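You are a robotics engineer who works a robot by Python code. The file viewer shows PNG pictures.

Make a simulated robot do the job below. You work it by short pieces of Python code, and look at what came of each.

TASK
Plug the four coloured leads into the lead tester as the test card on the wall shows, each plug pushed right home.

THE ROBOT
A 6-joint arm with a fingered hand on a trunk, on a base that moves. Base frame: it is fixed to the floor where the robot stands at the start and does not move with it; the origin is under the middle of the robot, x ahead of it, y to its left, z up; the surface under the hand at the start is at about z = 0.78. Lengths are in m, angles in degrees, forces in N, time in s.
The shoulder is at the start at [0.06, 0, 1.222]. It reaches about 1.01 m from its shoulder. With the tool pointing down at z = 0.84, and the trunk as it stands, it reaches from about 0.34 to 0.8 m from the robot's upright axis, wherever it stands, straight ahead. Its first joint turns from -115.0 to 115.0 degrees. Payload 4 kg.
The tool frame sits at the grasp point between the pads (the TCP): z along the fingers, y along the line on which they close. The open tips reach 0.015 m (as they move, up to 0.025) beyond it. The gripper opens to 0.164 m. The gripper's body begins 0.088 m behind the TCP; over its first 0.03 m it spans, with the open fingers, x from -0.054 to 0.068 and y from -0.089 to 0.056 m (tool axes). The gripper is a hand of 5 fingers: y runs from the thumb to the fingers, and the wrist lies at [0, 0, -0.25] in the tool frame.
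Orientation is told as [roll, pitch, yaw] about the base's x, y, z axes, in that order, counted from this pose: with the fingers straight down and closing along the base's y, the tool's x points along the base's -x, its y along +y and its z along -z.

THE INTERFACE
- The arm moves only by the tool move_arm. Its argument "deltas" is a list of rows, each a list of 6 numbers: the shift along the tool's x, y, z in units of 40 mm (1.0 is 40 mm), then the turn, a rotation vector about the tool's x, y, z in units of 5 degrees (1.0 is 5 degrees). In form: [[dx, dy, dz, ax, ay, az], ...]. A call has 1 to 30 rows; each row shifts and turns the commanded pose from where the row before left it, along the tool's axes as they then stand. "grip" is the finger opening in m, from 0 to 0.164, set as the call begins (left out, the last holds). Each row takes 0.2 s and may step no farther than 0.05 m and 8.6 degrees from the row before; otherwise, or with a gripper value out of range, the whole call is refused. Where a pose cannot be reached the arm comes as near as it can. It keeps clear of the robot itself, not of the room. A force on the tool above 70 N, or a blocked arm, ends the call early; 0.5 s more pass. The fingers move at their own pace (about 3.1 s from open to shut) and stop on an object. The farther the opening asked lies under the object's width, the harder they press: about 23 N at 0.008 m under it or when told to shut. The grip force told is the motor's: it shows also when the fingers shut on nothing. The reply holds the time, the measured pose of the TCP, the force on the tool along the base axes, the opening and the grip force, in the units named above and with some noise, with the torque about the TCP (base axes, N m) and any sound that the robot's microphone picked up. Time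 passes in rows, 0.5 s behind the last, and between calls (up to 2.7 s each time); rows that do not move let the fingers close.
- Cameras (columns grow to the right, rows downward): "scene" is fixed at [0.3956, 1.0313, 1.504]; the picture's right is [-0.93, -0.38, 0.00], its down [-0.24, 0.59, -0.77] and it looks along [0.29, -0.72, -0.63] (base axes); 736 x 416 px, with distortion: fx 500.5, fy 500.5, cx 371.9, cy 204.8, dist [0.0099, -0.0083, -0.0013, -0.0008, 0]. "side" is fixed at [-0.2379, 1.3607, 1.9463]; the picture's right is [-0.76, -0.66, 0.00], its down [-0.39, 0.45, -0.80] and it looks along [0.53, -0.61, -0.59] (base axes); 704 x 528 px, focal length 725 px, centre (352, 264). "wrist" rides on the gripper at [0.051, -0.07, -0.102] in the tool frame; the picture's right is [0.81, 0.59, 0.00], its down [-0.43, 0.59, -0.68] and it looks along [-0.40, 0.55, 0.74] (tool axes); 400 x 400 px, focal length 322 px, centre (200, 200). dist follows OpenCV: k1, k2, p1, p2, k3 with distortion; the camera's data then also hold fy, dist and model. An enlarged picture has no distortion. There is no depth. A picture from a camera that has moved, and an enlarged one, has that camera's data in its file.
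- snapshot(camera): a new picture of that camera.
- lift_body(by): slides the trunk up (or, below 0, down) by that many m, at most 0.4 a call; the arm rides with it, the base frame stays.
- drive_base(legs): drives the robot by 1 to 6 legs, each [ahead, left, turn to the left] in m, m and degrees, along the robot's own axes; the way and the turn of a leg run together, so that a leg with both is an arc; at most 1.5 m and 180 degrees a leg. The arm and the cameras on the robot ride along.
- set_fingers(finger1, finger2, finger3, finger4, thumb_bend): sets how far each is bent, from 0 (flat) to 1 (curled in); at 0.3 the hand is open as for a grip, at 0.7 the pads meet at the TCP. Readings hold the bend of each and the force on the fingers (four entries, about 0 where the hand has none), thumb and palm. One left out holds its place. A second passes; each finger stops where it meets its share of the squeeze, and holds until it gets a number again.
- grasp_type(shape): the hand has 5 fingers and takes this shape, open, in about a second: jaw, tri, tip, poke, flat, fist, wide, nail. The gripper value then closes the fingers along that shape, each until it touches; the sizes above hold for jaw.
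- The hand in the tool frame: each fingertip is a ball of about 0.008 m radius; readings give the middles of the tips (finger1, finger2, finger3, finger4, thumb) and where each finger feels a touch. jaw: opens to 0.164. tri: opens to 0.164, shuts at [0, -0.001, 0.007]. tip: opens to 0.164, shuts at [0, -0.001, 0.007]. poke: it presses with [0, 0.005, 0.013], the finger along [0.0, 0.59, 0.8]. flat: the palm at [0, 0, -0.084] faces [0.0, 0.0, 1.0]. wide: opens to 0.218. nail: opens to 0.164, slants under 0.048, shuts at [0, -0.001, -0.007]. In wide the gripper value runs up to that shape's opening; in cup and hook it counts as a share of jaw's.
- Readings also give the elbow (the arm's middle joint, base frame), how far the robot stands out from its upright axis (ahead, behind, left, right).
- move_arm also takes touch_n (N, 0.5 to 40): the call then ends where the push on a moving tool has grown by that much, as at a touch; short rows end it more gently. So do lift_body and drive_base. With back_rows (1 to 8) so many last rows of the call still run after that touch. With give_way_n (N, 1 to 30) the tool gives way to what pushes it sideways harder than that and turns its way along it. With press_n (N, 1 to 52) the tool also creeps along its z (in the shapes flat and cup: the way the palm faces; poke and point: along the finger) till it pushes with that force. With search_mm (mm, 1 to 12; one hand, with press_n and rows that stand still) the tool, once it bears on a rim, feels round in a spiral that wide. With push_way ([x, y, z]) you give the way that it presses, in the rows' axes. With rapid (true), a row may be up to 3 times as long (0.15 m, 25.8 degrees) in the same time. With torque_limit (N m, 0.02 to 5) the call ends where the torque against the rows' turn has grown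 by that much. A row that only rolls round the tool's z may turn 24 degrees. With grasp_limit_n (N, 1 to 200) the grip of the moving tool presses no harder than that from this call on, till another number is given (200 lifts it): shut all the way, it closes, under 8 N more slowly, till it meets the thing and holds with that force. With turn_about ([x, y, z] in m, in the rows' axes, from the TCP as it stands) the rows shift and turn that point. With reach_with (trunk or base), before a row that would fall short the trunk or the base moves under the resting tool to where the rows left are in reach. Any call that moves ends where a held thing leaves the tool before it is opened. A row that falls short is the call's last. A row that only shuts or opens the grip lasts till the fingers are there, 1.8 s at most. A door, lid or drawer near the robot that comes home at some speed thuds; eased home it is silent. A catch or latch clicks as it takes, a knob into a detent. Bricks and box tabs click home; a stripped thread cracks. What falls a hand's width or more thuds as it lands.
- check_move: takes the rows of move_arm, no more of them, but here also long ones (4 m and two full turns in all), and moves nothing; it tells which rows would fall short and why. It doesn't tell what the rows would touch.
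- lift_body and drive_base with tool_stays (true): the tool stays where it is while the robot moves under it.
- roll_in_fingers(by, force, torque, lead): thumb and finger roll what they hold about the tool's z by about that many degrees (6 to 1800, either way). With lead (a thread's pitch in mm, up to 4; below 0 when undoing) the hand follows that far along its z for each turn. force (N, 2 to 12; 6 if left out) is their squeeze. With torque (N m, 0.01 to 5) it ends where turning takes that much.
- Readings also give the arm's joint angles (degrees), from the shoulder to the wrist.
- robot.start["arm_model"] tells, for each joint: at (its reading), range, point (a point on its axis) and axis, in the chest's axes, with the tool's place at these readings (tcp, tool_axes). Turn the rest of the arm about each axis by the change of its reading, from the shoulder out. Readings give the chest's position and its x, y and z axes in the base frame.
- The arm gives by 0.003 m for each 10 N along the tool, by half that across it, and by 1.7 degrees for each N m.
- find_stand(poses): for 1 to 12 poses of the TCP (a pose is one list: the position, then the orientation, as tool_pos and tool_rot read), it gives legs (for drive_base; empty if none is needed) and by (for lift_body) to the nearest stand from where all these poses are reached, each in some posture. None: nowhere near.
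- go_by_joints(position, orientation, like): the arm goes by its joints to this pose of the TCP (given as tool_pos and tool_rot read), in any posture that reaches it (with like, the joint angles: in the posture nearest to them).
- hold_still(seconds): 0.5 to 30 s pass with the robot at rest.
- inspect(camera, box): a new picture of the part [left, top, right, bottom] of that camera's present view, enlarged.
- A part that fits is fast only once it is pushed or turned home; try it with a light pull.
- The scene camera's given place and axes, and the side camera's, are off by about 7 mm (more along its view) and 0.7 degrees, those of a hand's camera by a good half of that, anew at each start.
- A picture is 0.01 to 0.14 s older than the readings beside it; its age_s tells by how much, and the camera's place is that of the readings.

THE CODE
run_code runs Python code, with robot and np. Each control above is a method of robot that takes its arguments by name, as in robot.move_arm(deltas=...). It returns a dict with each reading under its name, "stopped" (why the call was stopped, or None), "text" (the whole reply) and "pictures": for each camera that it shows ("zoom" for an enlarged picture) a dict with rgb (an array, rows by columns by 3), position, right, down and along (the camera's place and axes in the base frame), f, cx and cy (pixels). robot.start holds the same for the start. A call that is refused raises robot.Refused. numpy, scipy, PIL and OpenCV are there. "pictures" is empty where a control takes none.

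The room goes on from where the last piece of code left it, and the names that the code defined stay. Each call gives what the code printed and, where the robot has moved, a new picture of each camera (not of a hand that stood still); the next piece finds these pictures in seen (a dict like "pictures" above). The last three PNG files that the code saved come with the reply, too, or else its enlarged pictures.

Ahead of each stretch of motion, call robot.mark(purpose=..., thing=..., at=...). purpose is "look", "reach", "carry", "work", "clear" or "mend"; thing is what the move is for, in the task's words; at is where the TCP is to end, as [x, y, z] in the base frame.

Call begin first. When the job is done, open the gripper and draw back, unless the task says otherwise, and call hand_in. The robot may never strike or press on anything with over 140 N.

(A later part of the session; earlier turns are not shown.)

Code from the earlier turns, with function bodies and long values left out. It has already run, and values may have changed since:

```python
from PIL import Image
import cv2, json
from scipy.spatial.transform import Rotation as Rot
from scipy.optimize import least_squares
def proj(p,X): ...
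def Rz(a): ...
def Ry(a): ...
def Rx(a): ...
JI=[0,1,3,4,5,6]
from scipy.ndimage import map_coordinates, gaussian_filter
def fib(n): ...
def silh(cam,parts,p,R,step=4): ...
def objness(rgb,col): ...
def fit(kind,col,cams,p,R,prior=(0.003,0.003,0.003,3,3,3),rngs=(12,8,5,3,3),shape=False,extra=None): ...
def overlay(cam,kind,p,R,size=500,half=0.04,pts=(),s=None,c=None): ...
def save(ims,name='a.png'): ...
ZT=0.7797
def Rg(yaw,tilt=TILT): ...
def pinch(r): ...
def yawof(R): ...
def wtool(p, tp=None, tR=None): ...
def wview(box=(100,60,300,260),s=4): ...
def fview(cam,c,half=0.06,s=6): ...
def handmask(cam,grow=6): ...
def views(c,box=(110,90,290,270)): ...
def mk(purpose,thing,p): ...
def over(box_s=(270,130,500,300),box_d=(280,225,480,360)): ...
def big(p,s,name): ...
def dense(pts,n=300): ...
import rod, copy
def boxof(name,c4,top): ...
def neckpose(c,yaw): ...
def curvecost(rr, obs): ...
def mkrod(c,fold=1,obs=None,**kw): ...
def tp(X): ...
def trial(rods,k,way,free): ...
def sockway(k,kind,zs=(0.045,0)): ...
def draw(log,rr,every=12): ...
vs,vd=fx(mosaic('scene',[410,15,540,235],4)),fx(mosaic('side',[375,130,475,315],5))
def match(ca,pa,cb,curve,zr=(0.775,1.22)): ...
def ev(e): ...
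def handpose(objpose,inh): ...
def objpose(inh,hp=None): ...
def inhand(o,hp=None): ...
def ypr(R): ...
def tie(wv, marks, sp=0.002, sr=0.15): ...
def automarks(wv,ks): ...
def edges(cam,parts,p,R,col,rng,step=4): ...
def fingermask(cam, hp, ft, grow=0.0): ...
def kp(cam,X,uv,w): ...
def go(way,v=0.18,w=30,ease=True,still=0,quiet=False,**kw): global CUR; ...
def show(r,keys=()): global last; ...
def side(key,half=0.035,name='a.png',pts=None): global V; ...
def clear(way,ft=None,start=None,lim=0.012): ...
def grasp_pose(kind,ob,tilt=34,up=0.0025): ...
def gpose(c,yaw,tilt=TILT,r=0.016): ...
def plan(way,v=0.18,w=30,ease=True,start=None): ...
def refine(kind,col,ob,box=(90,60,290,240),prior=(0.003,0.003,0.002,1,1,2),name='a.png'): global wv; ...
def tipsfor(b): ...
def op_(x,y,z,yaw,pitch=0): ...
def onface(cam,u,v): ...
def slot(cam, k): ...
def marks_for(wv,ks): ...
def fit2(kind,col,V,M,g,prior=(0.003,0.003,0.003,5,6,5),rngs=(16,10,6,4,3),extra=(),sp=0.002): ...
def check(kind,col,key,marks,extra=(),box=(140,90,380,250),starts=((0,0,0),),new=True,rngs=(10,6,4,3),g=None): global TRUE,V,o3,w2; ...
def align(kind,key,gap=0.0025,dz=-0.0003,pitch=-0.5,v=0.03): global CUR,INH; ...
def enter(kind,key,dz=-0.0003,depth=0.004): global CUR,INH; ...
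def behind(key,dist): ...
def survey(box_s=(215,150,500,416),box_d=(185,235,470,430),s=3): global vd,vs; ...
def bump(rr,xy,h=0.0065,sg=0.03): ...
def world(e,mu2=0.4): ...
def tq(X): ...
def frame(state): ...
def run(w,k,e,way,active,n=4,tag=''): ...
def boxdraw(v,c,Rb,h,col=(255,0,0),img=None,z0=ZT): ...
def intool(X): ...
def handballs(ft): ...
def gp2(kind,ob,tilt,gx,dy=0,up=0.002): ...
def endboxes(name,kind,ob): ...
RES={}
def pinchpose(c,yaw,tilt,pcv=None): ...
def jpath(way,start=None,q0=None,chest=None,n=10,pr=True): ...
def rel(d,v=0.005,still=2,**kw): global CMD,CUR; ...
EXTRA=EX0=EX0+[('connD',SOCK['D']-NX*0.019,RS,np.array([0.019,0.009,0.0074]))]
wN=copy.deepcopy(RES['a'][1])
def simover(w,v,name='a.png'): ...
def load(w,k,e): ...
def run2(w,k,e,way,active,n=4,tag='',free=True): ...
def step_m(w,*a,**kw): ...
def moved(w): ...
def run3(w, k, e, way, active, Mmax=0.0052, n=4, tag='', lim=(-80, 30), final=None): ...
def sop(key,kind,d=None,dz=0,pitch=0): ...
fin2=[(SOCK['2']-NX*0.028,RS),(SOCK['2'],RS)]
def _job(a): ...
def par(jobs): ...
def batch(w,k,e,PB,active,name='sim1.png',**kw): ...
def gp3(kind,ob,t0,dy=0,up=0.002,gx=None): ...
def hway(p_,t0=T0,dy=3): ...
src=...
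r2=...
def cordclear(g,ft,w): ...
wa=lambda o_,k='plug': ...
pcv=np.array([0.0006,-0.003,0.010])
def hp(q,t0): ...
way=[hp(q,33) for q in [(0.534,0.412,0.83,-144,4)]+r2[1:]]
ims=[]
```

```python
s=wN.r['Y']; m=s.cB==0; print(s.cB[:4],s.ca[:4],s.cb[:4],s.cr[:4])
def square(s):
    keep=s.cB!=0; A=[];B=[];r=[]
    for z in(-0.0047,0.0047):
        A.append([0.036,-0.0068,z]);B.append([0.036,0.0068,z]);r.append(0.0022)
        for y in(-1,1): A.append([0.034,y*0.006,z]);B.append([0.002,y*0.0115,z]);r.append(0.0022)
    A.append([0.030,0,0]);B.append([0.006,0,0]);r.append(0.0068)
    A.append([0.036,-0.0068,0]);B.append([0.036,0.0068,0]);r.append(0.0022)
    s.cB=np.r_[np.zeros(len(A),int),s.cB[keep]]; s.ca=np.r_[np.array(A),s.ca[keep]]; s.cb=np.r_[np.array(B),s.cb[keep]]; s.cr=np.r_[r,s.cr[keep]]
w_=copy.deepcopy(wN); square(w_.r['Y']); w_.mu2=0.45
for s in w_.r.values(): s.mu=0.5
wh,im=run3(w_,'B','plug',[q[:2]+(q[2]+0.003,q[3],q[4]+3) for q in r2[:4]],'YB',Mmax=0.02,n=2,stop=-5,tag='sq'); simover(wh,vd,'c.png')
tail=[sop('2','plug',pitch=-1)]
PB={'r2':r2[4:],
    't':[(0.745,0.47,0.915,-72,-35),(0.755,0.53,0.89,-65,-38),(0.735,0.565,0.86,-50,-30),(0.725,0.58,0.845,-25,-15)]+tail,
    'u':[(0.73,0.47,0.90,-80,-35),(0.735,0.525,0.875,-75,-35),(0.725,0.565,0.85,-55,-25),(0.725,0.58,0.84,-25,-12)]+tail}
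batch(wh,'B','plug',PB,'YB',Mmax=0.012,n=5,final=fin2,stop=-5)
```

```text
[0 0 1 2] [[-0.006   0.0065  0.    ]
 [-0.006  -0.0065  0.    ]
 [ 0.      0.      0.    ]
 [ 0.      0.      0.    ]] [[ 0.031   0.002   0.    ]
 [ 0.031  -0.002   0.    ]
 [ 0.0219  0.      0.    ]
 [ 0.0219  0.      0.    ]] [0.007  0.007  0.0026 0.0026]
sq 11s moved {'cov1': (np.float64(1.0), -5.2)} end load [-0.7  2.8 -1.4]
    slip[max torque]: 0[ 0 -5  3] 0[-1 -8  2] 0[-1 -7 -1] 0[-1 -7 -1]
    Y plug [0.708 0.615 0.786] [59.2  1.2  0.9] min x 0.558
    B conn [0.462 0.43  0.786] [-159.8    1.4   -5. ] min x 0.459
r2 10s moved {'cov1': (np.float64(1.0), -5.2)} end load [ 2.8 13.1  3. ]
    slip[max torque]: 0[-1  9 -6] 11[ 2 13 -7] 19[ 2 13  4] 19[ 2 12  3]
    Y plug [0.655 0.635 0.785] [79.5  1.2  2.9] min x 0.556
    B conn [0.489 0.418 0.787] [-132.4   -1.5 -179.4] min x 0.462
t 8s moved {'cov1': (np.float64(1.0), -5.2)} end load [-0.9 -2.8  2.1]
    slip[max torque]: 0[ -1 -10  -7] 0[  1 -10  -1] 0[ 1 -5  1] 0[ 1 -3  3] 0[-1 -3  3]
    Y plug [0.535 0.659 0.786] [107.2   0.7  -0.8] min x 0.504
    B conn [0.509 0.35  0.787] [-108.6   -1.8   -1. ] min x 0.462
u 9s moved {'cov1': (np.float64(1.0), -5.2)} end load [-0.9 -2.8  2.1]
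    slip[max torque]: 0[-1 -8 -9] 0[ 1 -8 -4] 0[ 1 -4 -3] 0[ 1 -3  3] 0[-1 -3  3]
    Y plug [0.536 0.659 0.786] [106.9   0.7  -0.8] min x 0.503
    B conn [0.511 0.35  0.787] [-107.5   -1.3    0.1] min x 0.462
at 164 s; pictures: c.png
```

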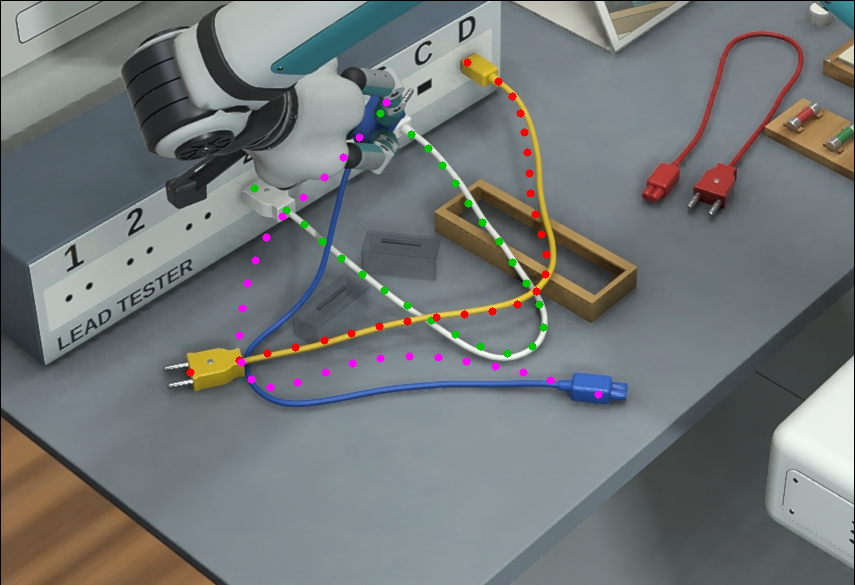

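View /workdir/runs/start0/sim1.png

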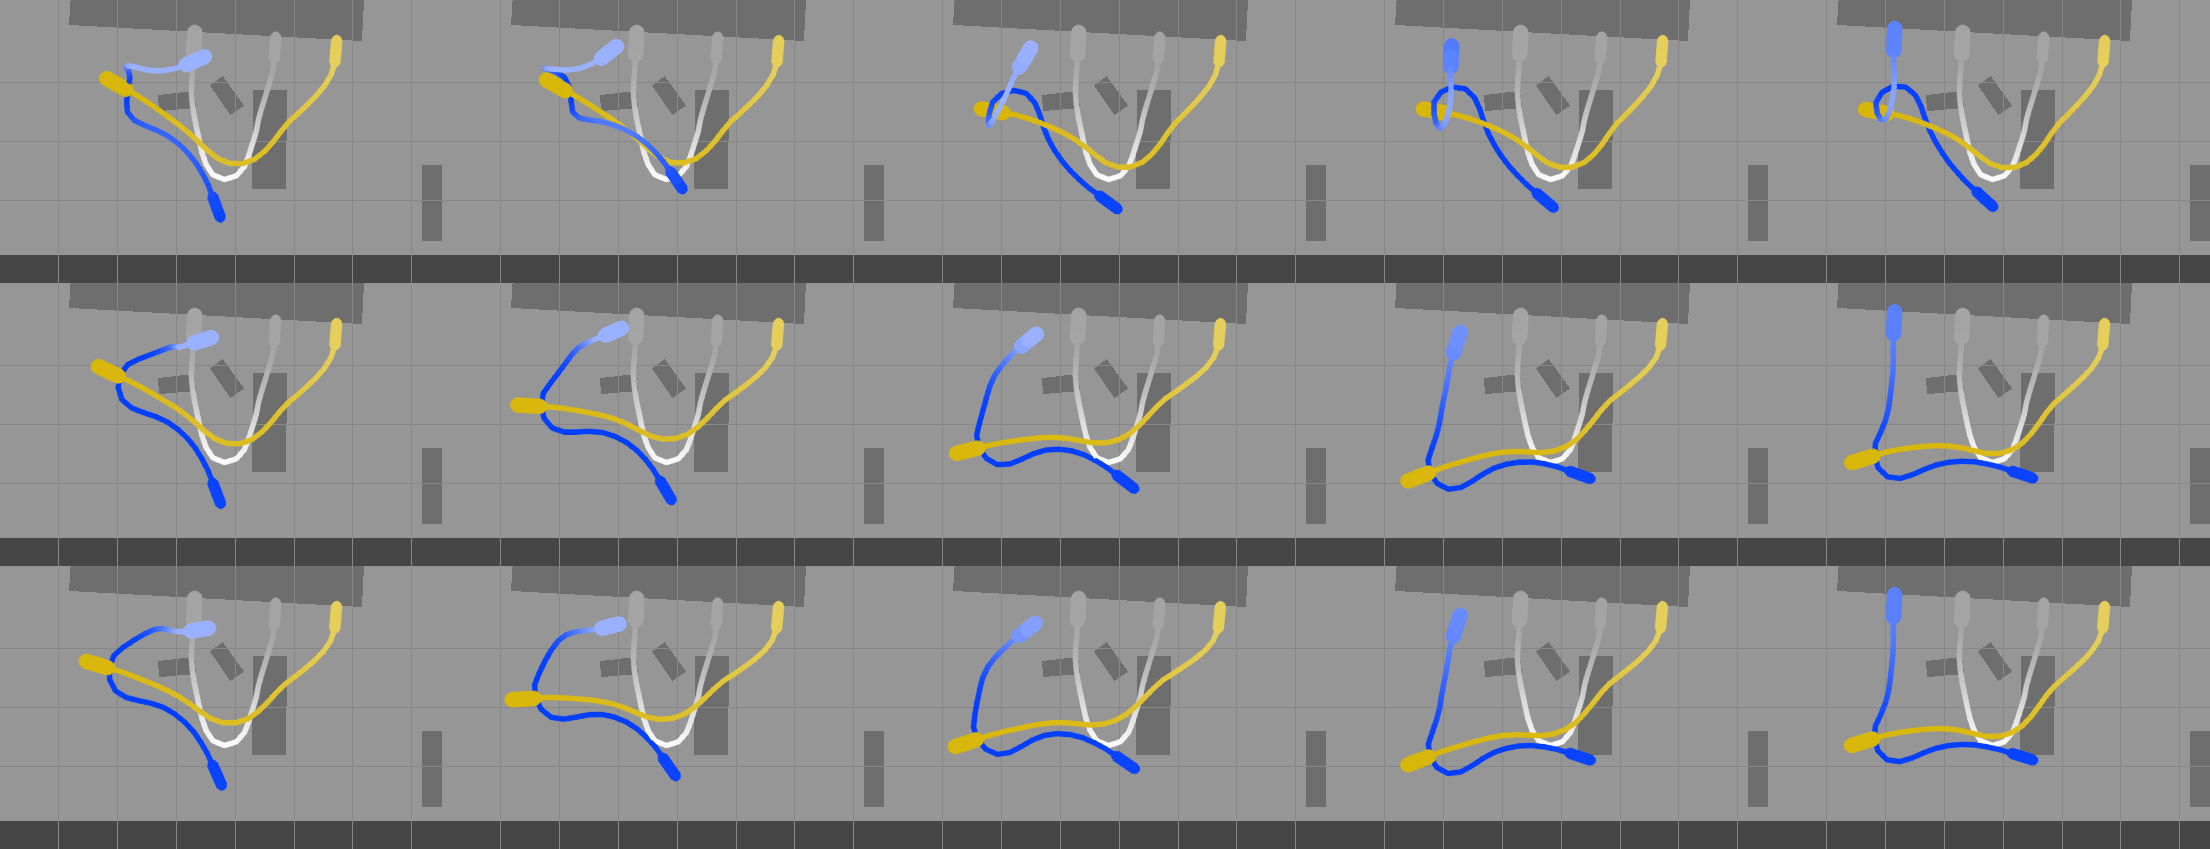

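```python
wb_,im=run3(wh,'B','plug',[(0.70,0.44,0.92,-78,-38),(0.69,0.44,0.923,-80,-17)],'YB',Mmax=0.02,n=2,stop=-5,tag='belly'); simover(wb_,vd,'c.png')
t2=[(0.738,0.475,0.912,-70,-32),(0.748,0.53,0.89,-60,-36),(0.733,0.565,0.86,-45,-28),(0.725,0.58,0.845,-22,-14)]+tail
way=[hp(q,33) for q in t2]
Q=jpath(way,n=10); clear(way)
print(robot.check_move(deltas=plan(way,0.08,22))['text'].split('\n')[0])
batch(wb_,'B','plug',{'t2':t2,'r2':r2[4:]},'YB',Mmax=0.012,n=5,final=fin2,stop=-5)
batch(RES['half',0.55],'B','plug',{'t2b':t2},'YB',Mmax=0.012,n=5,final=fin2,stop=-5,name='sim2.png')
Image.fromarray(np.concatenate([np.array(Image.open(f)) for f in('sim1.png','sim2.png')],0)).save('b.png')
```

```text
belly 2s moved {'cov1': (np.float64(1.0), -5.2)} end load [-2.3 -4.6  2.3]
    slip[max torque]: 0[-2 -7 -3] 0[-2 -7  3]
    Y plug [0.707 0.616 0.786] [59.9  7.5  0.6] min x 0.560
    B conn [0.472 0.426 0.787] [-149.6   -2.9   -2.6] min x 0.462
[-31  44  87 -49  78 134] 
[-33  50  81 -57  82 134] 
[-37  56  78 -64  83 134] 
[-41  58  78 -69  79 135] 
[-42  54  87 -71  69 136] 
[-42  48  95 -75  59 135] 
[-40  44 101 -79  49 133] 
[-37  40 105 -82  38 128] 
[-34  38 106 -80  29 117] 
[-31  38 105 -66  20  94] 
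clearance mm {}
would fall short: row 4 (row 4: joint 5 at its end (1 is at the shoulder); short by 0.008 m and 2.0 degrees; another posture of the arm reaches the last pose; with reach_with the robot looks for a place from which the rows are in reach)
t2 6s moved {'cov1': (np.float64(1.0), -5.2)} end load [-0.7 -2.6 -3.1]
    slip[max torque]: 0[-3 -9  9] 0[-2 -9 10] 0[ 0 -1  3] 0[-1 -1  2] 0[-1 -2 -3]
    Y plug [0.657 0.632 0.786] [78.7  1.   0.9] min x 0.554
    B conn [0.521 0.437 0.787] [-106.7   -2.     0.2] min x 0.472
r2 7s moved {'cov1': (np.float64(1.0), -5.2)} end load [-1.2 -5.   3.3]
    slip[max torque]: 0[-4 -6 12] 0[-7 -6 21] 0[-10   9  22] 0[-10  10  20]
    Y plug [0.625 0.655 0.789] [83.9  5.1 10.3] min x 0.556
    B conn [0.505 0.409 0.787] [-109.    -1.8   -0.7] min x 0.472
t2b 7s moved {'cov1': (np.float64(8.8), 27.1)} end load [-0.7 -2.5 -1.3]
    slip[max torque]: 0[-3 -9 10] 0[ -5 -10  19] 0[-11  -8  24] 0[-13   7  23] 0[-13  10  20]
    Y plug [0.59  0.644 0.786] [96.2 -0.1  0.2] min x 0.550
    B conn [0.493 0.417 0.787] [-116.1   -2.2   -0.2] min x 0.465
at 164 s; pictures: scene, wrist, side, c.png
```

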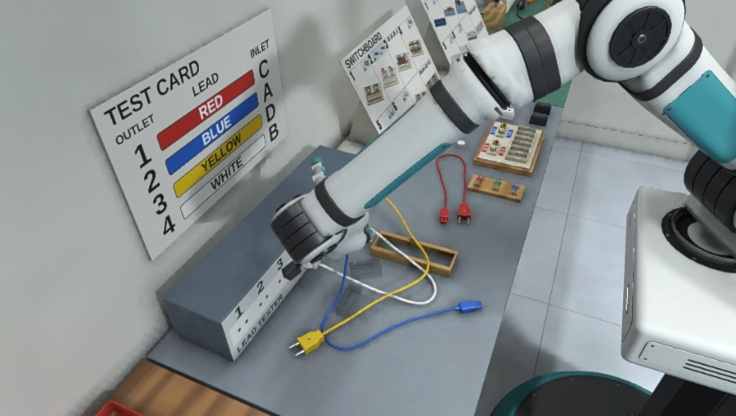

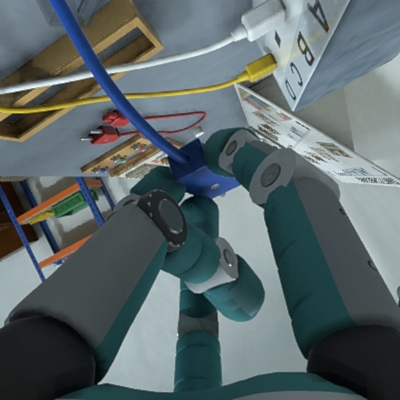

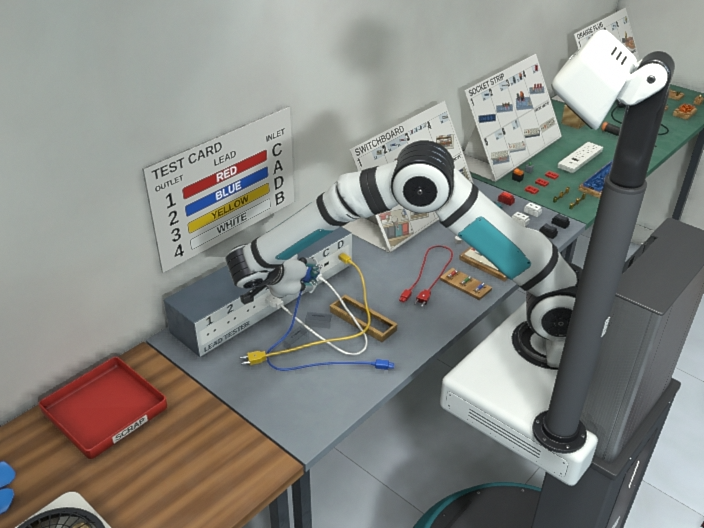

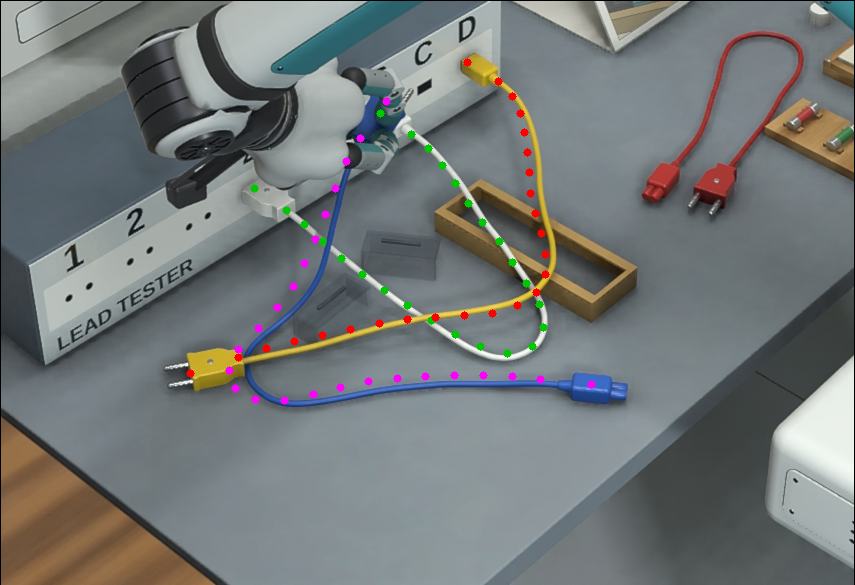

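```python
from scipy.ndimage import distance_transform_edt
def colmask(v,col):
    a=v['rgb'].astype(float); r,g,b=a[...,0],a[...,1],a[...,2]
    if col=='B': return (b>r*1.7)&(b>g*1.3)&(b>50)
    if col=='Y': return (r>b*1.9)&(g>b*1.6)&(g>0.72*r)&(r>90)
    if col=='R': return (r>g*1.9)&(r>b*1.9)&(r>70)
def fitcord(nd,views,col,idx):
    D=[]
    for v in views:
        m=colmask(v,col); D.append((distance_transform_edt(~m)-distance_transform_edt(m)))
    L=np.linalg.norm(np.diff(nd,axis=0),axis=1); idx=np.array(idx)
    def f(x,wd):
        n=nd.copy(); n[idx]=x.reshape(-1,3); out=[(np.linalg.norm(np.diff(n,axis=0),axis=1)-L)*3000,(np.diff(n,3,axis=0)*250).ravel(),np.minimum(n[:,2]-ZT-0.0026,0)*3000]
        for v,d in zip(views,D):
            uv=np.array([proj(v,X) for X in n[idx]]); ok=(uv[:,0]>2)&(uv[:,0]<d.shape[1]-2)&(uv[:,1]>2)&(uv[:,1]<d.shape[0]-2)
            out.append(np.where(ok,map_coordinates(d,uv[:,::-1].T,order=1,mode='nearest')+3.5,0)*wd)
        return np.concatenate(out)
    x=nd[idx].ravel()
    for wd in(0.3,1): x=least_squares(f,x,args=(wd,),loss='soft_l1',f_scale=3,x_scale=1e-3,diff_step=1e-4).x
    n=nd.copy(); n[idx]=x.reshape(-1,3); return n
nd=wb_.r['B'].nodes(); real=fitcord(nd,[vs,vd],'B',range(3,24))
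print(np.round(np.c_[real,(real-nd)*1000][:16],3))
im=vd['rgb'].copy(); im2=vs['rgb'].copy()
for X in real:
    for i_,v in((im,vd),(im2,vs)): u=proj(v,X); cv2.circle(i_,(int(u[0]),int(u[1])),2,(255,0,255),-1)
Image.fromarray(im).save('a.png'); Image.fromarray(im2).save('b.png')
```

```text
[[  0.695   0.41    0.932   0.      0.      0.   ]
 [  0.689   0.445   0.921   0.      0.      0.   ]
 [  0.685   0.465   0.912   0.      0.      0.   ]
 [  0.679   0.479   0.895  -1.109  -2.864  -2.942]
 [  0.679   0.487   0.875  -0.853  -7.388  -5.488]
 [  0.68    0.493   0.855  -1.761 -11.277  -7.088]
 [  0.682   0.499   0.834  -3.042 -14.127  -8.311]
 [  0.685   0.508   0.814  -3.045 -15.673  -9.023]
 [  0.691   0.521   0.798  -2.671 -14.627  -8.103]
 [  0.696   0.54    0.787  -2.958 -12.17   -4.818]
 [  0.696   0.561   0.783  -5.594 -10.431  -0.092]
 [  0.683   0.579   0.782  -8.065 -11.727   1.856]
 [  0.668   0.593   0.787  -5.487  -9.177   4.65 ]
 [  0.648   0.599   0.792  -3.531  -2.306   7.831]
 [  0.627   0.595   0.794  -6.856   5.878   8.702]
 [  0.612   0.579   0.793 -10.334   8.762   8.029]]
at 164 s; pictures: a.png, b.png
```

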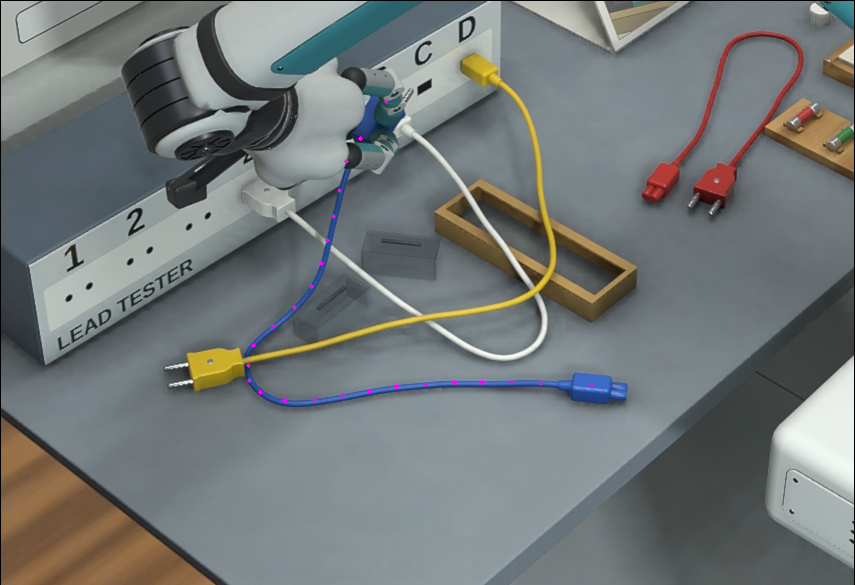

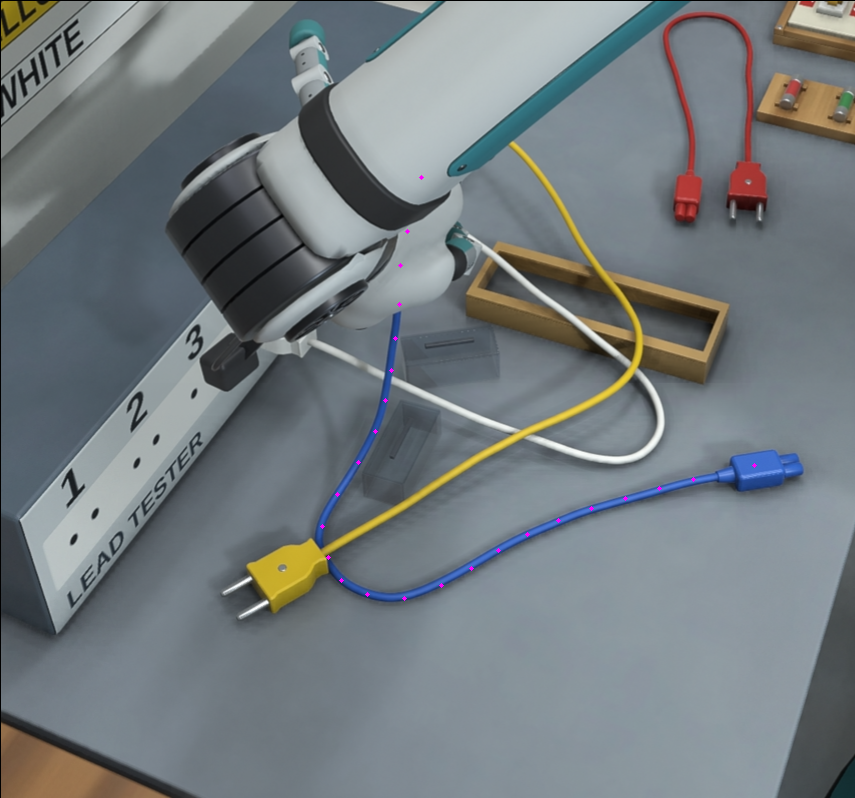

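```python
def setnodes(s,nd):
    d=np.diff(nd,axis=0); d/=np.linalg.norm(d,axis=1)[:,None]
    s.R=np.array([Rot.align_vectors([d[i]],[s.R[i][:,0]])[0].as_matrix()@s.R[i] for i in range(len(d))]); s.p=nd[0].copy(); s.Nf=None
def variant(mu,mu2):
    w_=copy.deepcopy(wh); w_.mu2=mu2
    w_.r['B']=copy.deepcopy(wb_.r['B']); setnodes(w_.r['B'],real)
    for s in w_.r.values(): s.mu=mu
    w_.settle(30,'YB'); print(mu,mu2,'dev mm',np.round(np.linalg.norm(w_.r['B'].nodes()-real,axis=1)[[5,7,9,11,13,15,20]]*1000)); return w_
VAR=[variant(0.5,0.45),variant(0.55,0.8)]
PB={'v':[(0.735,0.45,0.915,-85,-15),(0.752,0.485,0.89,-85,-20),(0.75,0.535,0.87,-75,-24),(0.735,0.57,0.852,-52,-18),(0.725,0.582,0.842,-24,-10)]+tail,
    'w':[(0.74,0.45,0.92,-78,-22),(0.757,0.49,0.895,-72,-29),(0.748,0.54,0.87,-62,-28),(0.733,0.57,0.852,-45,-20),(0.725,0.582,0.842,-22,-10)]+tail}
ims=[]
for nm,p_ in PB.items():
    way=[hp(q,33) for q in p_]; Q=jpath(way,pr=False); print(nm,'min',np.round(Q[:,JI].min(0)),'max',np.round(Q[:,JI].max(0))); clear(way)
    for i,w_ in enumerate(VAR):
        r_,im=run3(w_,'B','plug',p_,'YB',Mmax=0.012,n=5,final=fin2,stop=-5,tag=nm+str(i)); ims.append(im); RES[nm,i]=r_
Image.fromarray(np.concatenate(ims,0)).save('a.png')
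```

```text
0.5 0.45 dev mm [17. 23. 17.  9. 11.  9.  2.]
0.55 0.8 dev mm [17. 23. 17.  8. 10.  9.  3.]
v min [-40.  38.  59. -74.  20.  94.] max [-28.  65. 105. -44.  89. 133.]
clearance mm {'tester/f1': 1.0, 'tester/cam': -4.0}
v0 10s moved {'cov1': (np.float64(1.0), -5.2)} end load [-1.  -6.4  1.4]
    slip[max torque]: 0[-3 -5  7] 0[-1 -7  4] 0[ 1 -7  6] 0[ 1 -6  7] 0[-1 -6  7] 0[-1 -6  4]
    Y plug [0.647 0.651 0.789] [79.1  7.  12.8] min x 0.561
    B conn [0.486 0.411 0.787] [-113.3   -1.9   -0.7] min x 0.471
v1 11s moved {'cov1': (np.float64(0.9), -4.8)} end load [-1.3 -6.5  6.2]
    slip[max torque]: 0[-3 -5  8] 0[-4 -4 15] 0[-7 -3 21] 0[-11   7  21] 0[-11  11  21] 0[-11  11  18]
    Y plug [0.68  0.643 0.785] [63.9 12.2 -1.6] min x 0.561
    B conn [0.482 0.396 0.787] [-117.5   -1.8   -0.8] min x 0.471
w min [-41.  38.  69. -76.  20.  94.] max [-30.  60. 105. -48.  84. 133.]
clearance mm {'tester/f1': 2.8, 'tester/cam': 11.5}
w0 7s moved {'cov1': (np.float64(1.0), -5.2)} end load [-1.  -6.1  1.4]
    slip[max torque]: 0[-3 -5  7] 0[-2 -7  4] 0[ 0 -7  6] 0[ 0 -6  7] 0[-1 -5  6] 0[-1 -6  4]
    Y plug [0.643 0.656 0.786] [82.5  9.9 -0.8] min x 0.563
    B conn [0.485 0.41  0.787] [-113.6   -1.9   -0.7] min x 0.471
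w1 8s moved {'cov1': (np.float64(1.5), 7.1)} end load [-1.  -5.5  1.5]
    slip[max torque]: 0[-3 -6  8] 0[ -2 -12  11] -5[ -1 -15  11] -5[ 1 -5  6] -5[-1 -4  6] -5[-1 -4  5]
    Y plug [0.629 0.658 0.786] [86.2  8.7 -0.8] min x 0.562
    B conn [0.481 0.401 0.787] [-114.1   -1.9   -0.7] min x 0.470
at 164 s; pictures: none, as the robot has not moved
```

View /workdir/runs/start0/a.png

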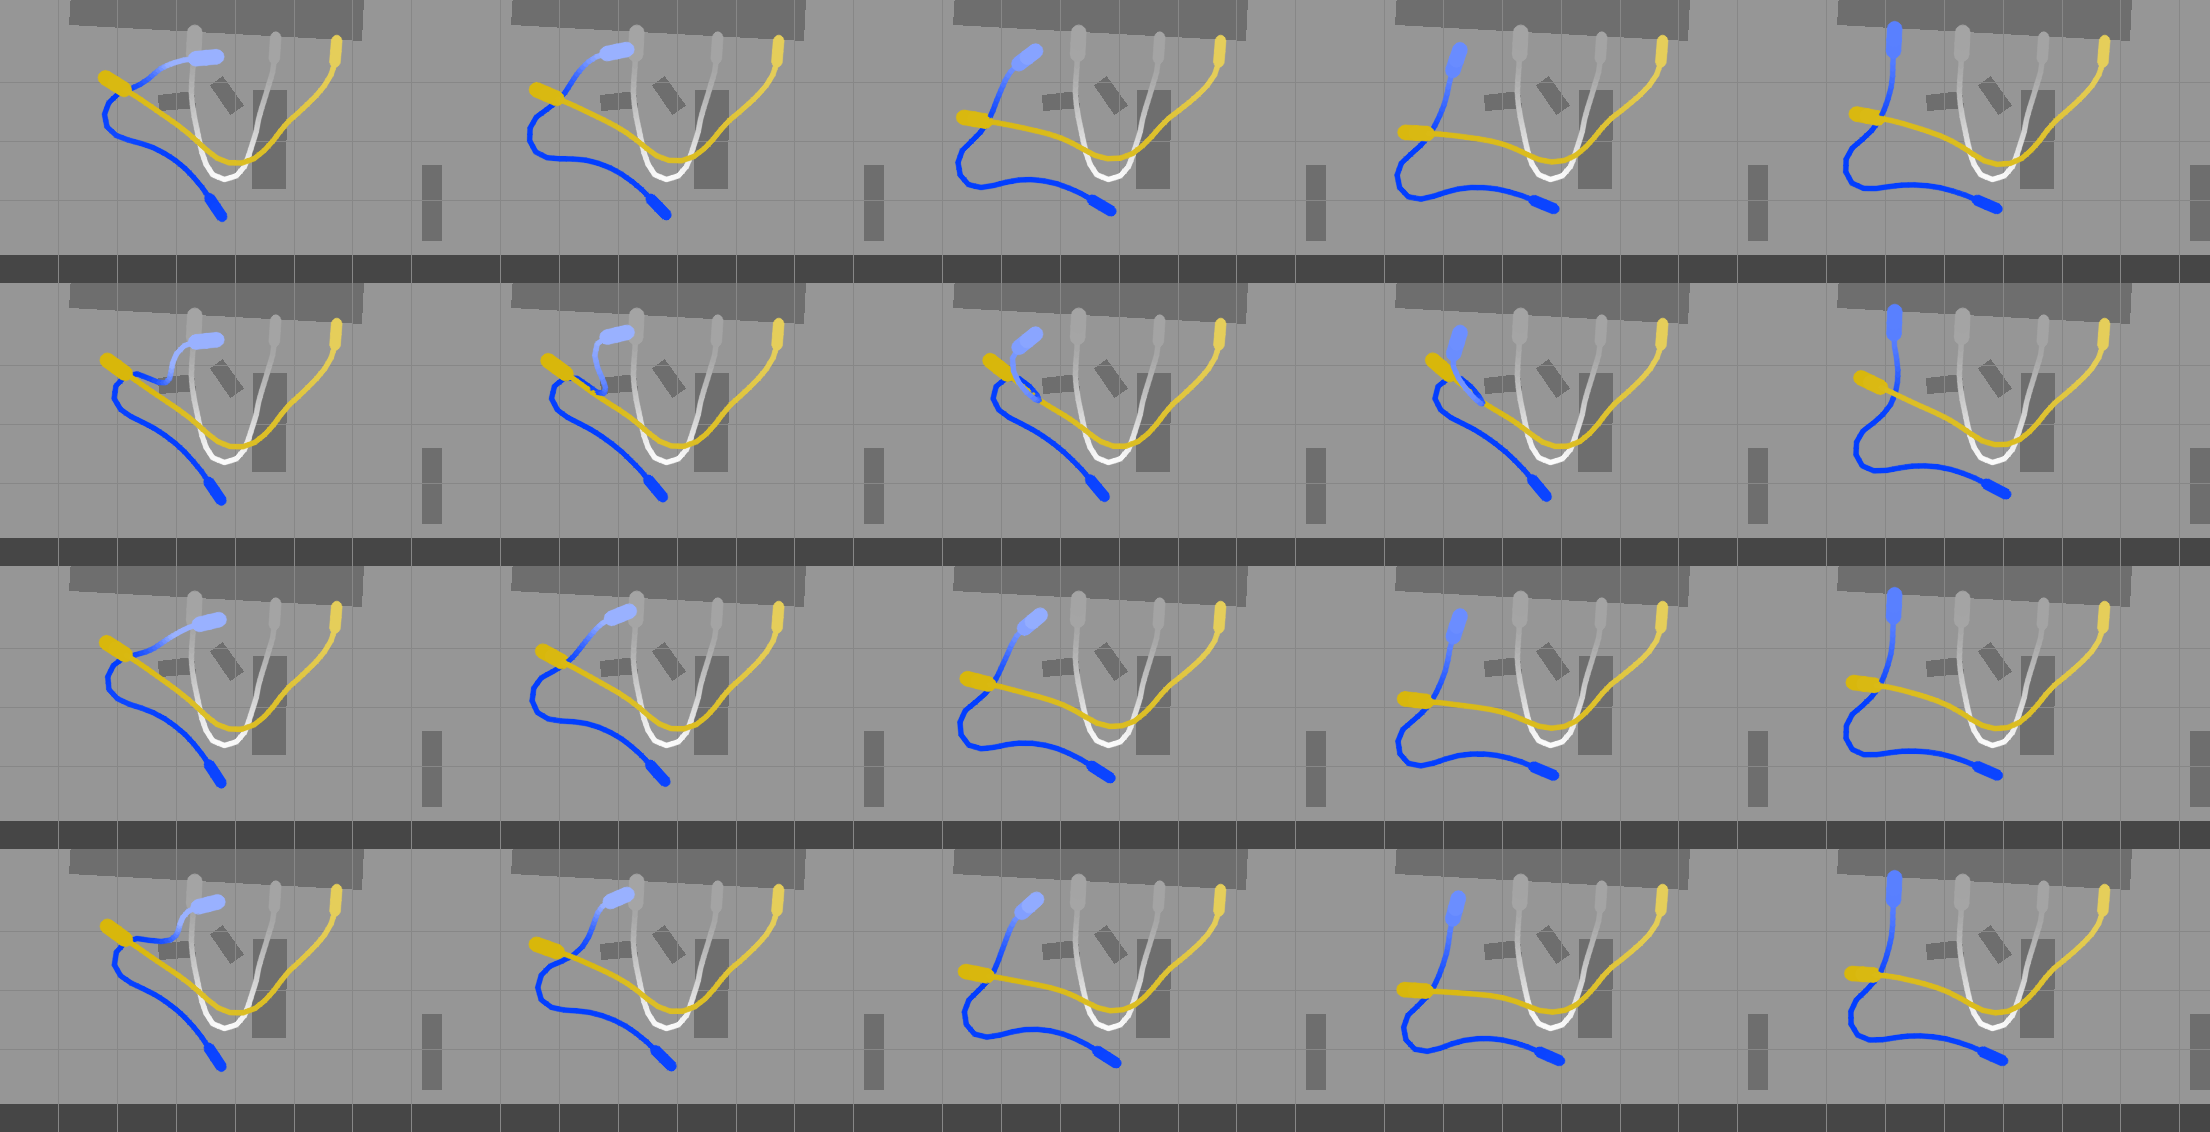

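```python
PB={'x':[(0.745,0.445,0.925,-74,-20),(0.785,0.48,0.932,-62,-29),(0.772,0.53,0.912,-55,-38),(0.745,0.565,0.875,-43,-35),(0.725,0.582,0.845,-20,-15)]+tail,
    'y':[(0.742,0.448,0.92,-75,-20),(0.762,0.49,0.905,-66,-29),(0.748,0.54,0.875,-57,-31),(0.732,0.57,0.853,-42,-22),(0.725,0.582,0.842,-20,-10)]+tail}
ims=[]
for nm,p_ in PB.items():
    way=[hp(q,33) for q in p_]; Q=jpath(way,pr=False); print(nm,'min',np.round(Q[:,JI].min(0)),'max',np.round(Q[:,JI].max(0))); clear(way,lim=0.02)
    for i,w_ in enumerate(VAR+[RES['half',0.55]]):
        r_,im=run3(w_,'B','plug',p_,'YB',Mmax=0.012,n=5,final=fin2,stop=-5,tag=nm+str(i)); ims.append(im); RES[nm,i]=r_
Image.fromarray(np.concatenate(ims,0)).save('sim1.png')
```

```text
x min [-43.  38.  76. -86.  20.  94.] max [-30.  57. 107. -49.  80. 139.]
clearance mm {'tester/f1': 11.4, 'tester/f2': 14.3}
x0 9s moved {'cov1': (np.float64(1.0), -5.2)} end load [-0.7 -2.5 -1.6]
    slip[max torque]: 0[-3 -5  6] 0[-2 -5  5] 0[-2 -7  6] 0[-1 -7  6] 0[-1 -2  3] 0[-1 -2 -2]
    Y plug [0.621 0.639 0.786] [86.7  0.3  0.4] min x 0.548
    B conn [0.49  0.416 0.787] [-112.9   -2.2    0.2] min x 0.470
x1 10s moved {'cov1': (np.float64(1.0), -5.2)} end load [-1.  -5.5  2.1]
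    slip[max torque]: 0[-3 -5  6] 0[-2 -5  5] -5[ -2 -14   7] -5[  0 -15   7] -5[ 0 -5  6] -5[-1 -4  5]
    Y plug [0.629 0.655 0.786] [85.1  8.6 -0.9] min x 0.558
    B conn [0.48  0.398 0.787] [-114.1   -1.8   -0.7] min x 0.466
x2 11s moved {'cov1': (np.float64(8.2), 31.2)} end load [-1.2 -3.9  1.3]
    slip[max torque]: 0[-2 -5  4] 0[-2 -6  5] 0[ -2 -12  11] -0[ -7 -12  23] -0[-12   9  24] -0[-12   9  20]
    Y plug [0.596 0.65  0.792] [ 95.4  -4.1 -12.2] min x 0.552
    B conn [0.492 0.413 0.787] [-114.4   -1.8   -0.8] min x 0.465
y min [-41.  38.  75. -78.  20.  94.] max [-30.  57. 106. -49.  80. 134.]
clearance mm {'tester/f1': 6.5, 'tester/f2': 14.3}
y0 10s moved {'cov1': (np.float64(1.0), -5.2)} end load [-1.  -6.1  1.4]
    slip[max torque]: 0[-3 -5  6] 0[-2 -7  5] 0[-1 -7  6] 0[ 0 -6  7] 0[-1 -5  6] 0[-1 -6  4]
    Y plug [0.643 0.656 0.786] [82.4 10.  -0.9] min x 0.563
    B conn [0.484 0.41  0.787] [-113.8   -1.9   -0.7] min x 0.471
y1 13s moved {'cov1': (np.float64(12.8), 28.3)} end load [-1.3 -6.2  6.7]
    slip[max torque]: 0[-3 -5  7] 0[-3 -9 12] 0[-5 -9 21] 0[-11  -6  24] 0[-12   9  22] 0[-12   9  20]
    Y plug [0.674 0.64  0.785] [64.5 11.3 -2. ] min x 0.559
    B conn [0.475 0.397 0.787] [-121.2   -1.9   -0.9] min x 0.470
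y2 10s moved {'cov1': (np.float64(1.1), -6.2)} end load [-0.7 -2.6 -2.4]
    slip[max torque]: 0[-2 -6  5] 0[-2 -9  9] 0[-1 -6  4] 0[ 0 -1  3] 0[-1 -1  2] 0[-1 -2 -3]
    Y plug [0.629 0.639 0.786] [87.3  0.6  0.7] min x 0.552
    B conn [0.499 0.43  0.787] [-111.3   -2.1    0.2] min x 0.465
at 164 s; pictures: none, as the robot has not moved
```

View /workdir/runs/start0/sim1.png

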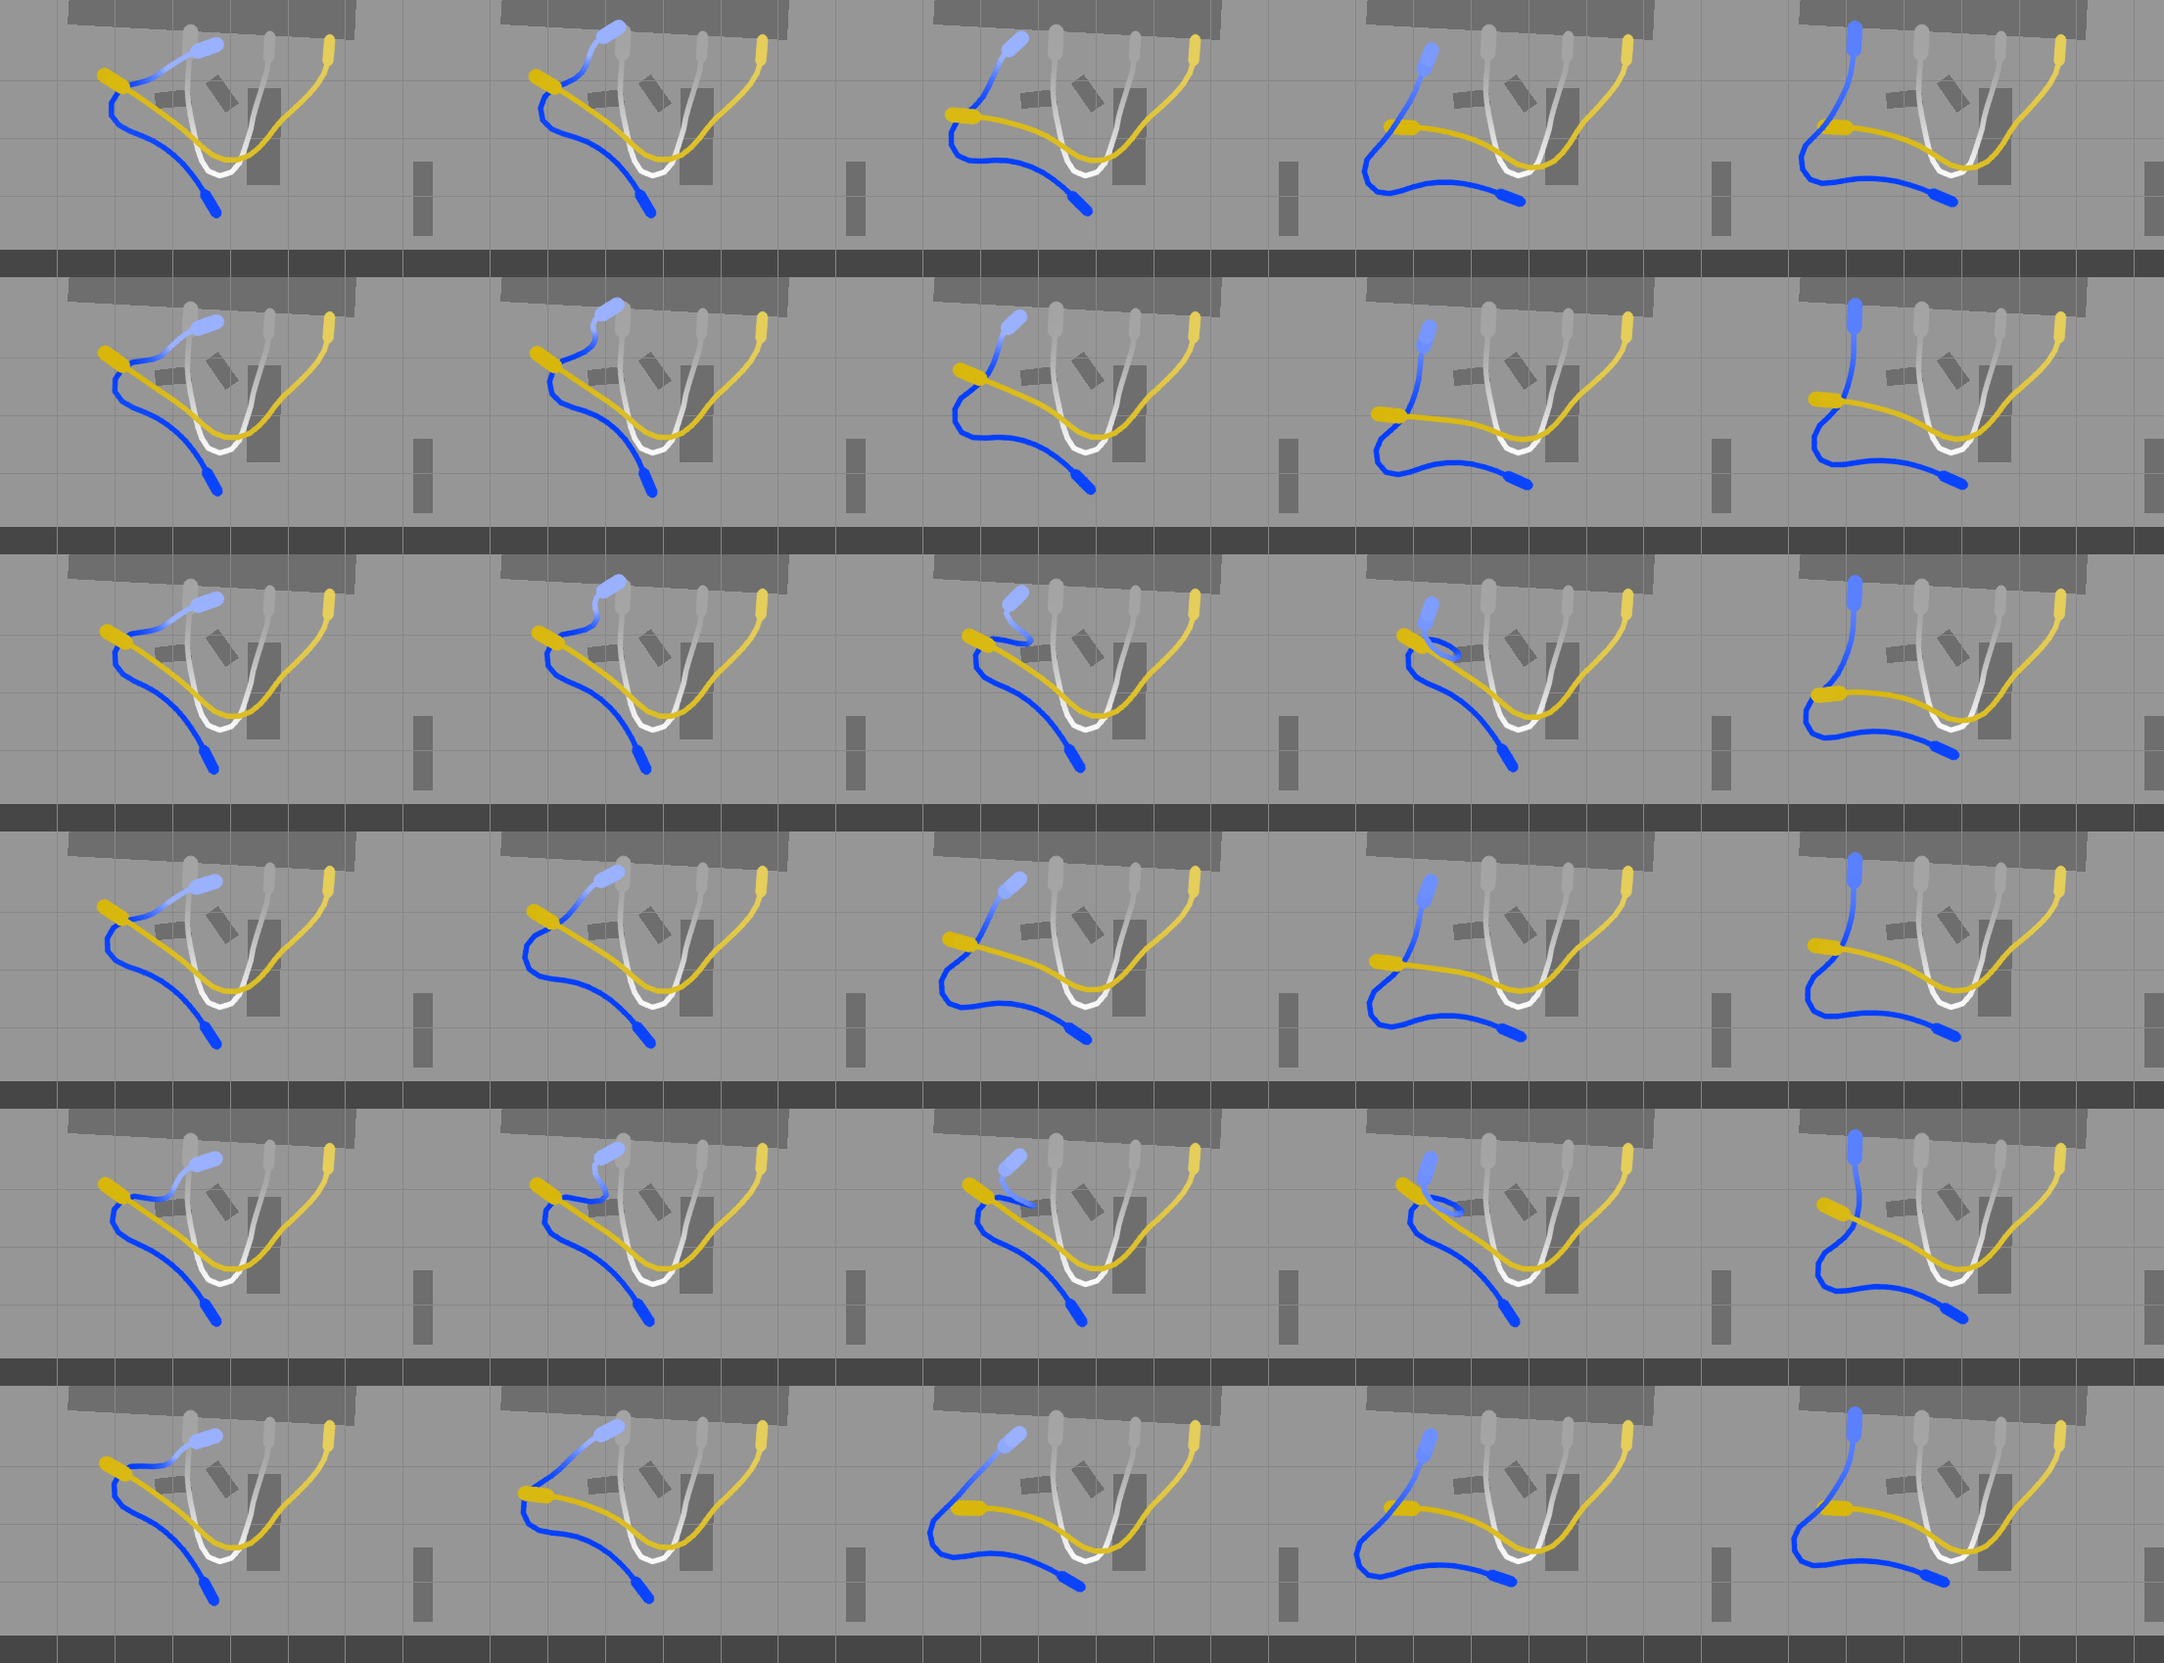

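```python
src2=src.replace("y[1]]; zmax=0","y[1],y[2]]; zmax=0").replace("b=np.array(q,float);","b=np.array((list(q)+[0])[:6],float);").replace("R=Rz(x[3])@Ry(x[4]+slip);","R=Rz(x[3])@Ry(x[4]+slip)@Rx(x[5]);").replace("abs(b[4]-a[4])/1.7))","abs(b[4]-a[4])/1.7,abs(b[5]-a[5])/3))")
exec(src2)
def hp(q,t0):
    q=(list(q)+[0])[:6]; R=Rz(q[3])@Ry(q[4])@Rx(q[5])@Rg(0,t0); return (np.array(q[:3])-R@pcv,R)
base_=[(0.745,0.447,0.922,-78,-24),(0.77,0.485,0.912,-70,-33),(0.756,0.535,0.885,-60,-36),(0.735,0.568,0.857,-45,-26),(0.725,0.582,0.843,-20,-12)]
ims=[]
for ro in (25,-25):
    p_=[q+(ro*f,) for q,f in zip(base_,(0.7,1,1,0.7,0.3))]+tail
    way=[hp(q,33) for q in p_]; Q=jpath(way,pr=False); print(ro,'min',np.round(Q[:,JI].min(0)),'max',np.round(Q[:,JI].max(0))); clear(way,lim=0.02)
    for i,w_ in enumerate(VAR+[RES['half',0.55]]):
        r_,im=run3(w_,'B','plug',p_,'YB',Mmax=0.012,n=5,final=fin2,stop=-5,tag=str((ro,i))); ims.append(im); RES[ro,i]=r_
Image.fromarray(np.concatenate(ims,0)).save('sim1.png')
```

```text
25 min [-41.  37.  88. -95.  20.  94.] max [-31.  51. 110. -49.  78. 166.]
clearance mm {'tester/f1': 14.9, 'tester/f2': 14.3}
(25, 0) 9s moved {'cov1': (np.float64(1.0), -5.2)} end load [-0.7 -2.6 -2.2]
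    slip[max torque]: 0[-3 -5  6] 0[-2 -5  6] 0[-2 -5  6] 0[-1 -3  4] 0[-1 -1  3] 0[-1 -2 -2]
    Y plug [0.639 0.638 0.786] [83.6  0.6  0.7] min x 0.553
    B conn [0.501 0.424 0.787] [-110.6   -2.1    0.2] min x 0.470
(25, 1) 13s moved {'cov1': (np.float64(1.0), -5.2)} end load [-0.9 -3.   2. ]
    slip[max torque]: 0[-3 -6  7] 0[-2 -8  3] 0[-1 -8  3] 0[ 0 -6  2] 0[-1 -4  3] 0[-1 -3  3]
    Y plug [0.549 0.661 0.786] [100.2   1.   -1.8] min x 0.518
    B conn [0.507 0.35  0.787] [-110.4   -2.    -1.1] min x 0.465
(25, 2) 8s moved {'cov1': (np.float64(1.1), -6.2)} end load [-0.7 -2.6 -2.2]
    slip[max torque]: 0[-2 -6  4] 0[-2 -7  3] 0[-1 -6  4] 0[-1  1  4] 0[-1 -1  2] 0[-1 -2 -3]
    Y plug [0.635 0.636 0.786] [85.5  0.7  0.8] min x 0.551
    B conn [0.497 0.426 0.787] [-111.6   -2.1    0.2] min x 0.465
-25 min [-42.  38.  20. -73.  20.  94.] max [-28.  86. 105. -46. 114. 133.]
clearance mm {'tester/cam': -23.3, 'tester/f1': -6.3, 'tester/palm': 9.0, 'tester/f2': 14.3}
(-25, 0) 8s moved {'cov1': (np.float64(1.0), -5.2)} end load [-1.  -6.1  1.4]
    slip[max torque]: 0[-3 -6  6] 0[-1 -7  3] 0[ 1 -8  3] 0[ 1 -8  5] 0[ 1 -6  5] 0[-1 -6  4]
    Y plug [0.643 0.655 0.786] [82.4  9.9 -0.9] min x 0.562
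    B conn [0.483 0.41  0.787] [-114.    -1.9   -0.7] min x 0.471
(-25, 1) 9s moved {'cov1': (np.float64(13.7), 25.1)} end load [-1.3 -6.   6.8]
    slip[max torque]: 0[-3 -6  6] 0[ -2 -11   7] -5[ -1 -17  12] -5[ -9 -17  24] -5[-12   7  25] -5[-12  10  22]
    Y plug [0.669 0.64  0.785] [65.7 10.7 -2. ] min x 0.556
    B conn [0.478 0.393 0.787] [-120.4   -1.9   -0.9] min x 0.470
(-25, 2) 8s moved {'cov1': (np.float64(8.5), 31.9)} end load [-1.2 -4.3  2.5]
    slip[max torque]: 0[-2 -7  3] 0[ -1 -12   5] -5[ -2 -17  14] -5[-10 -16  24] -5[-12   7  24] -5[-12  10  21]
    Y plug [0.604 0.652 0.792] [91.5 -0.3 -9.3] min x 0.554
    B conn [0.493 0.411 0.787] [-113.3   -1.8   -0.8] min x 0.465
at 164 s; pictures: none, as the robot has not moved
```

```python
pR=[(0.745,0.447,0.922,-78,-24,18),(0.77,0.485,0.912,-70,-33,26),(0.76,0.522,0.892,-63,-35,26),(0.735,0.568,0.857,-45,-26,18),(0.725,0.582,0.843,-20,-12,8)]+tail
way=[hp(q,33) for q in pR]
clear(way,lim=0.016)
mk('carry','blue lead plug to outlet 2',way[-1][0])
go(way[:3],v=0.08,w=22)
survey(s=3)
```

```text
clearance mm {'tester/f1': 15.3, 'tester/f2': 14.3}
time 167.2 | tool_pos [0.7517, 0.5271, 0.8984] | contact_force [-0.6, -0.9, -0.5] | finger forces [5.5, 0.1, 0.2, 5.5, 0.0, 0.0] | joint angles [-39.4, 49.9, 0.0, 96.3, -88.6, 69.3, 166.5] | stopped None | *touch [[0.009, -0.0028, 0.01], None, None, [-0.0091, -0.0024, 0.0097], None]
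rows 13 err mm [-0.5  0.7  0.9] deg [0.05 0.11 0.21] pinch tips [0.016, -0.0024, 0.01] [-0.0149, -0.0042, 0.0097]
at 167 s; pictures: scene, wrist, side, a.png, b.png
```

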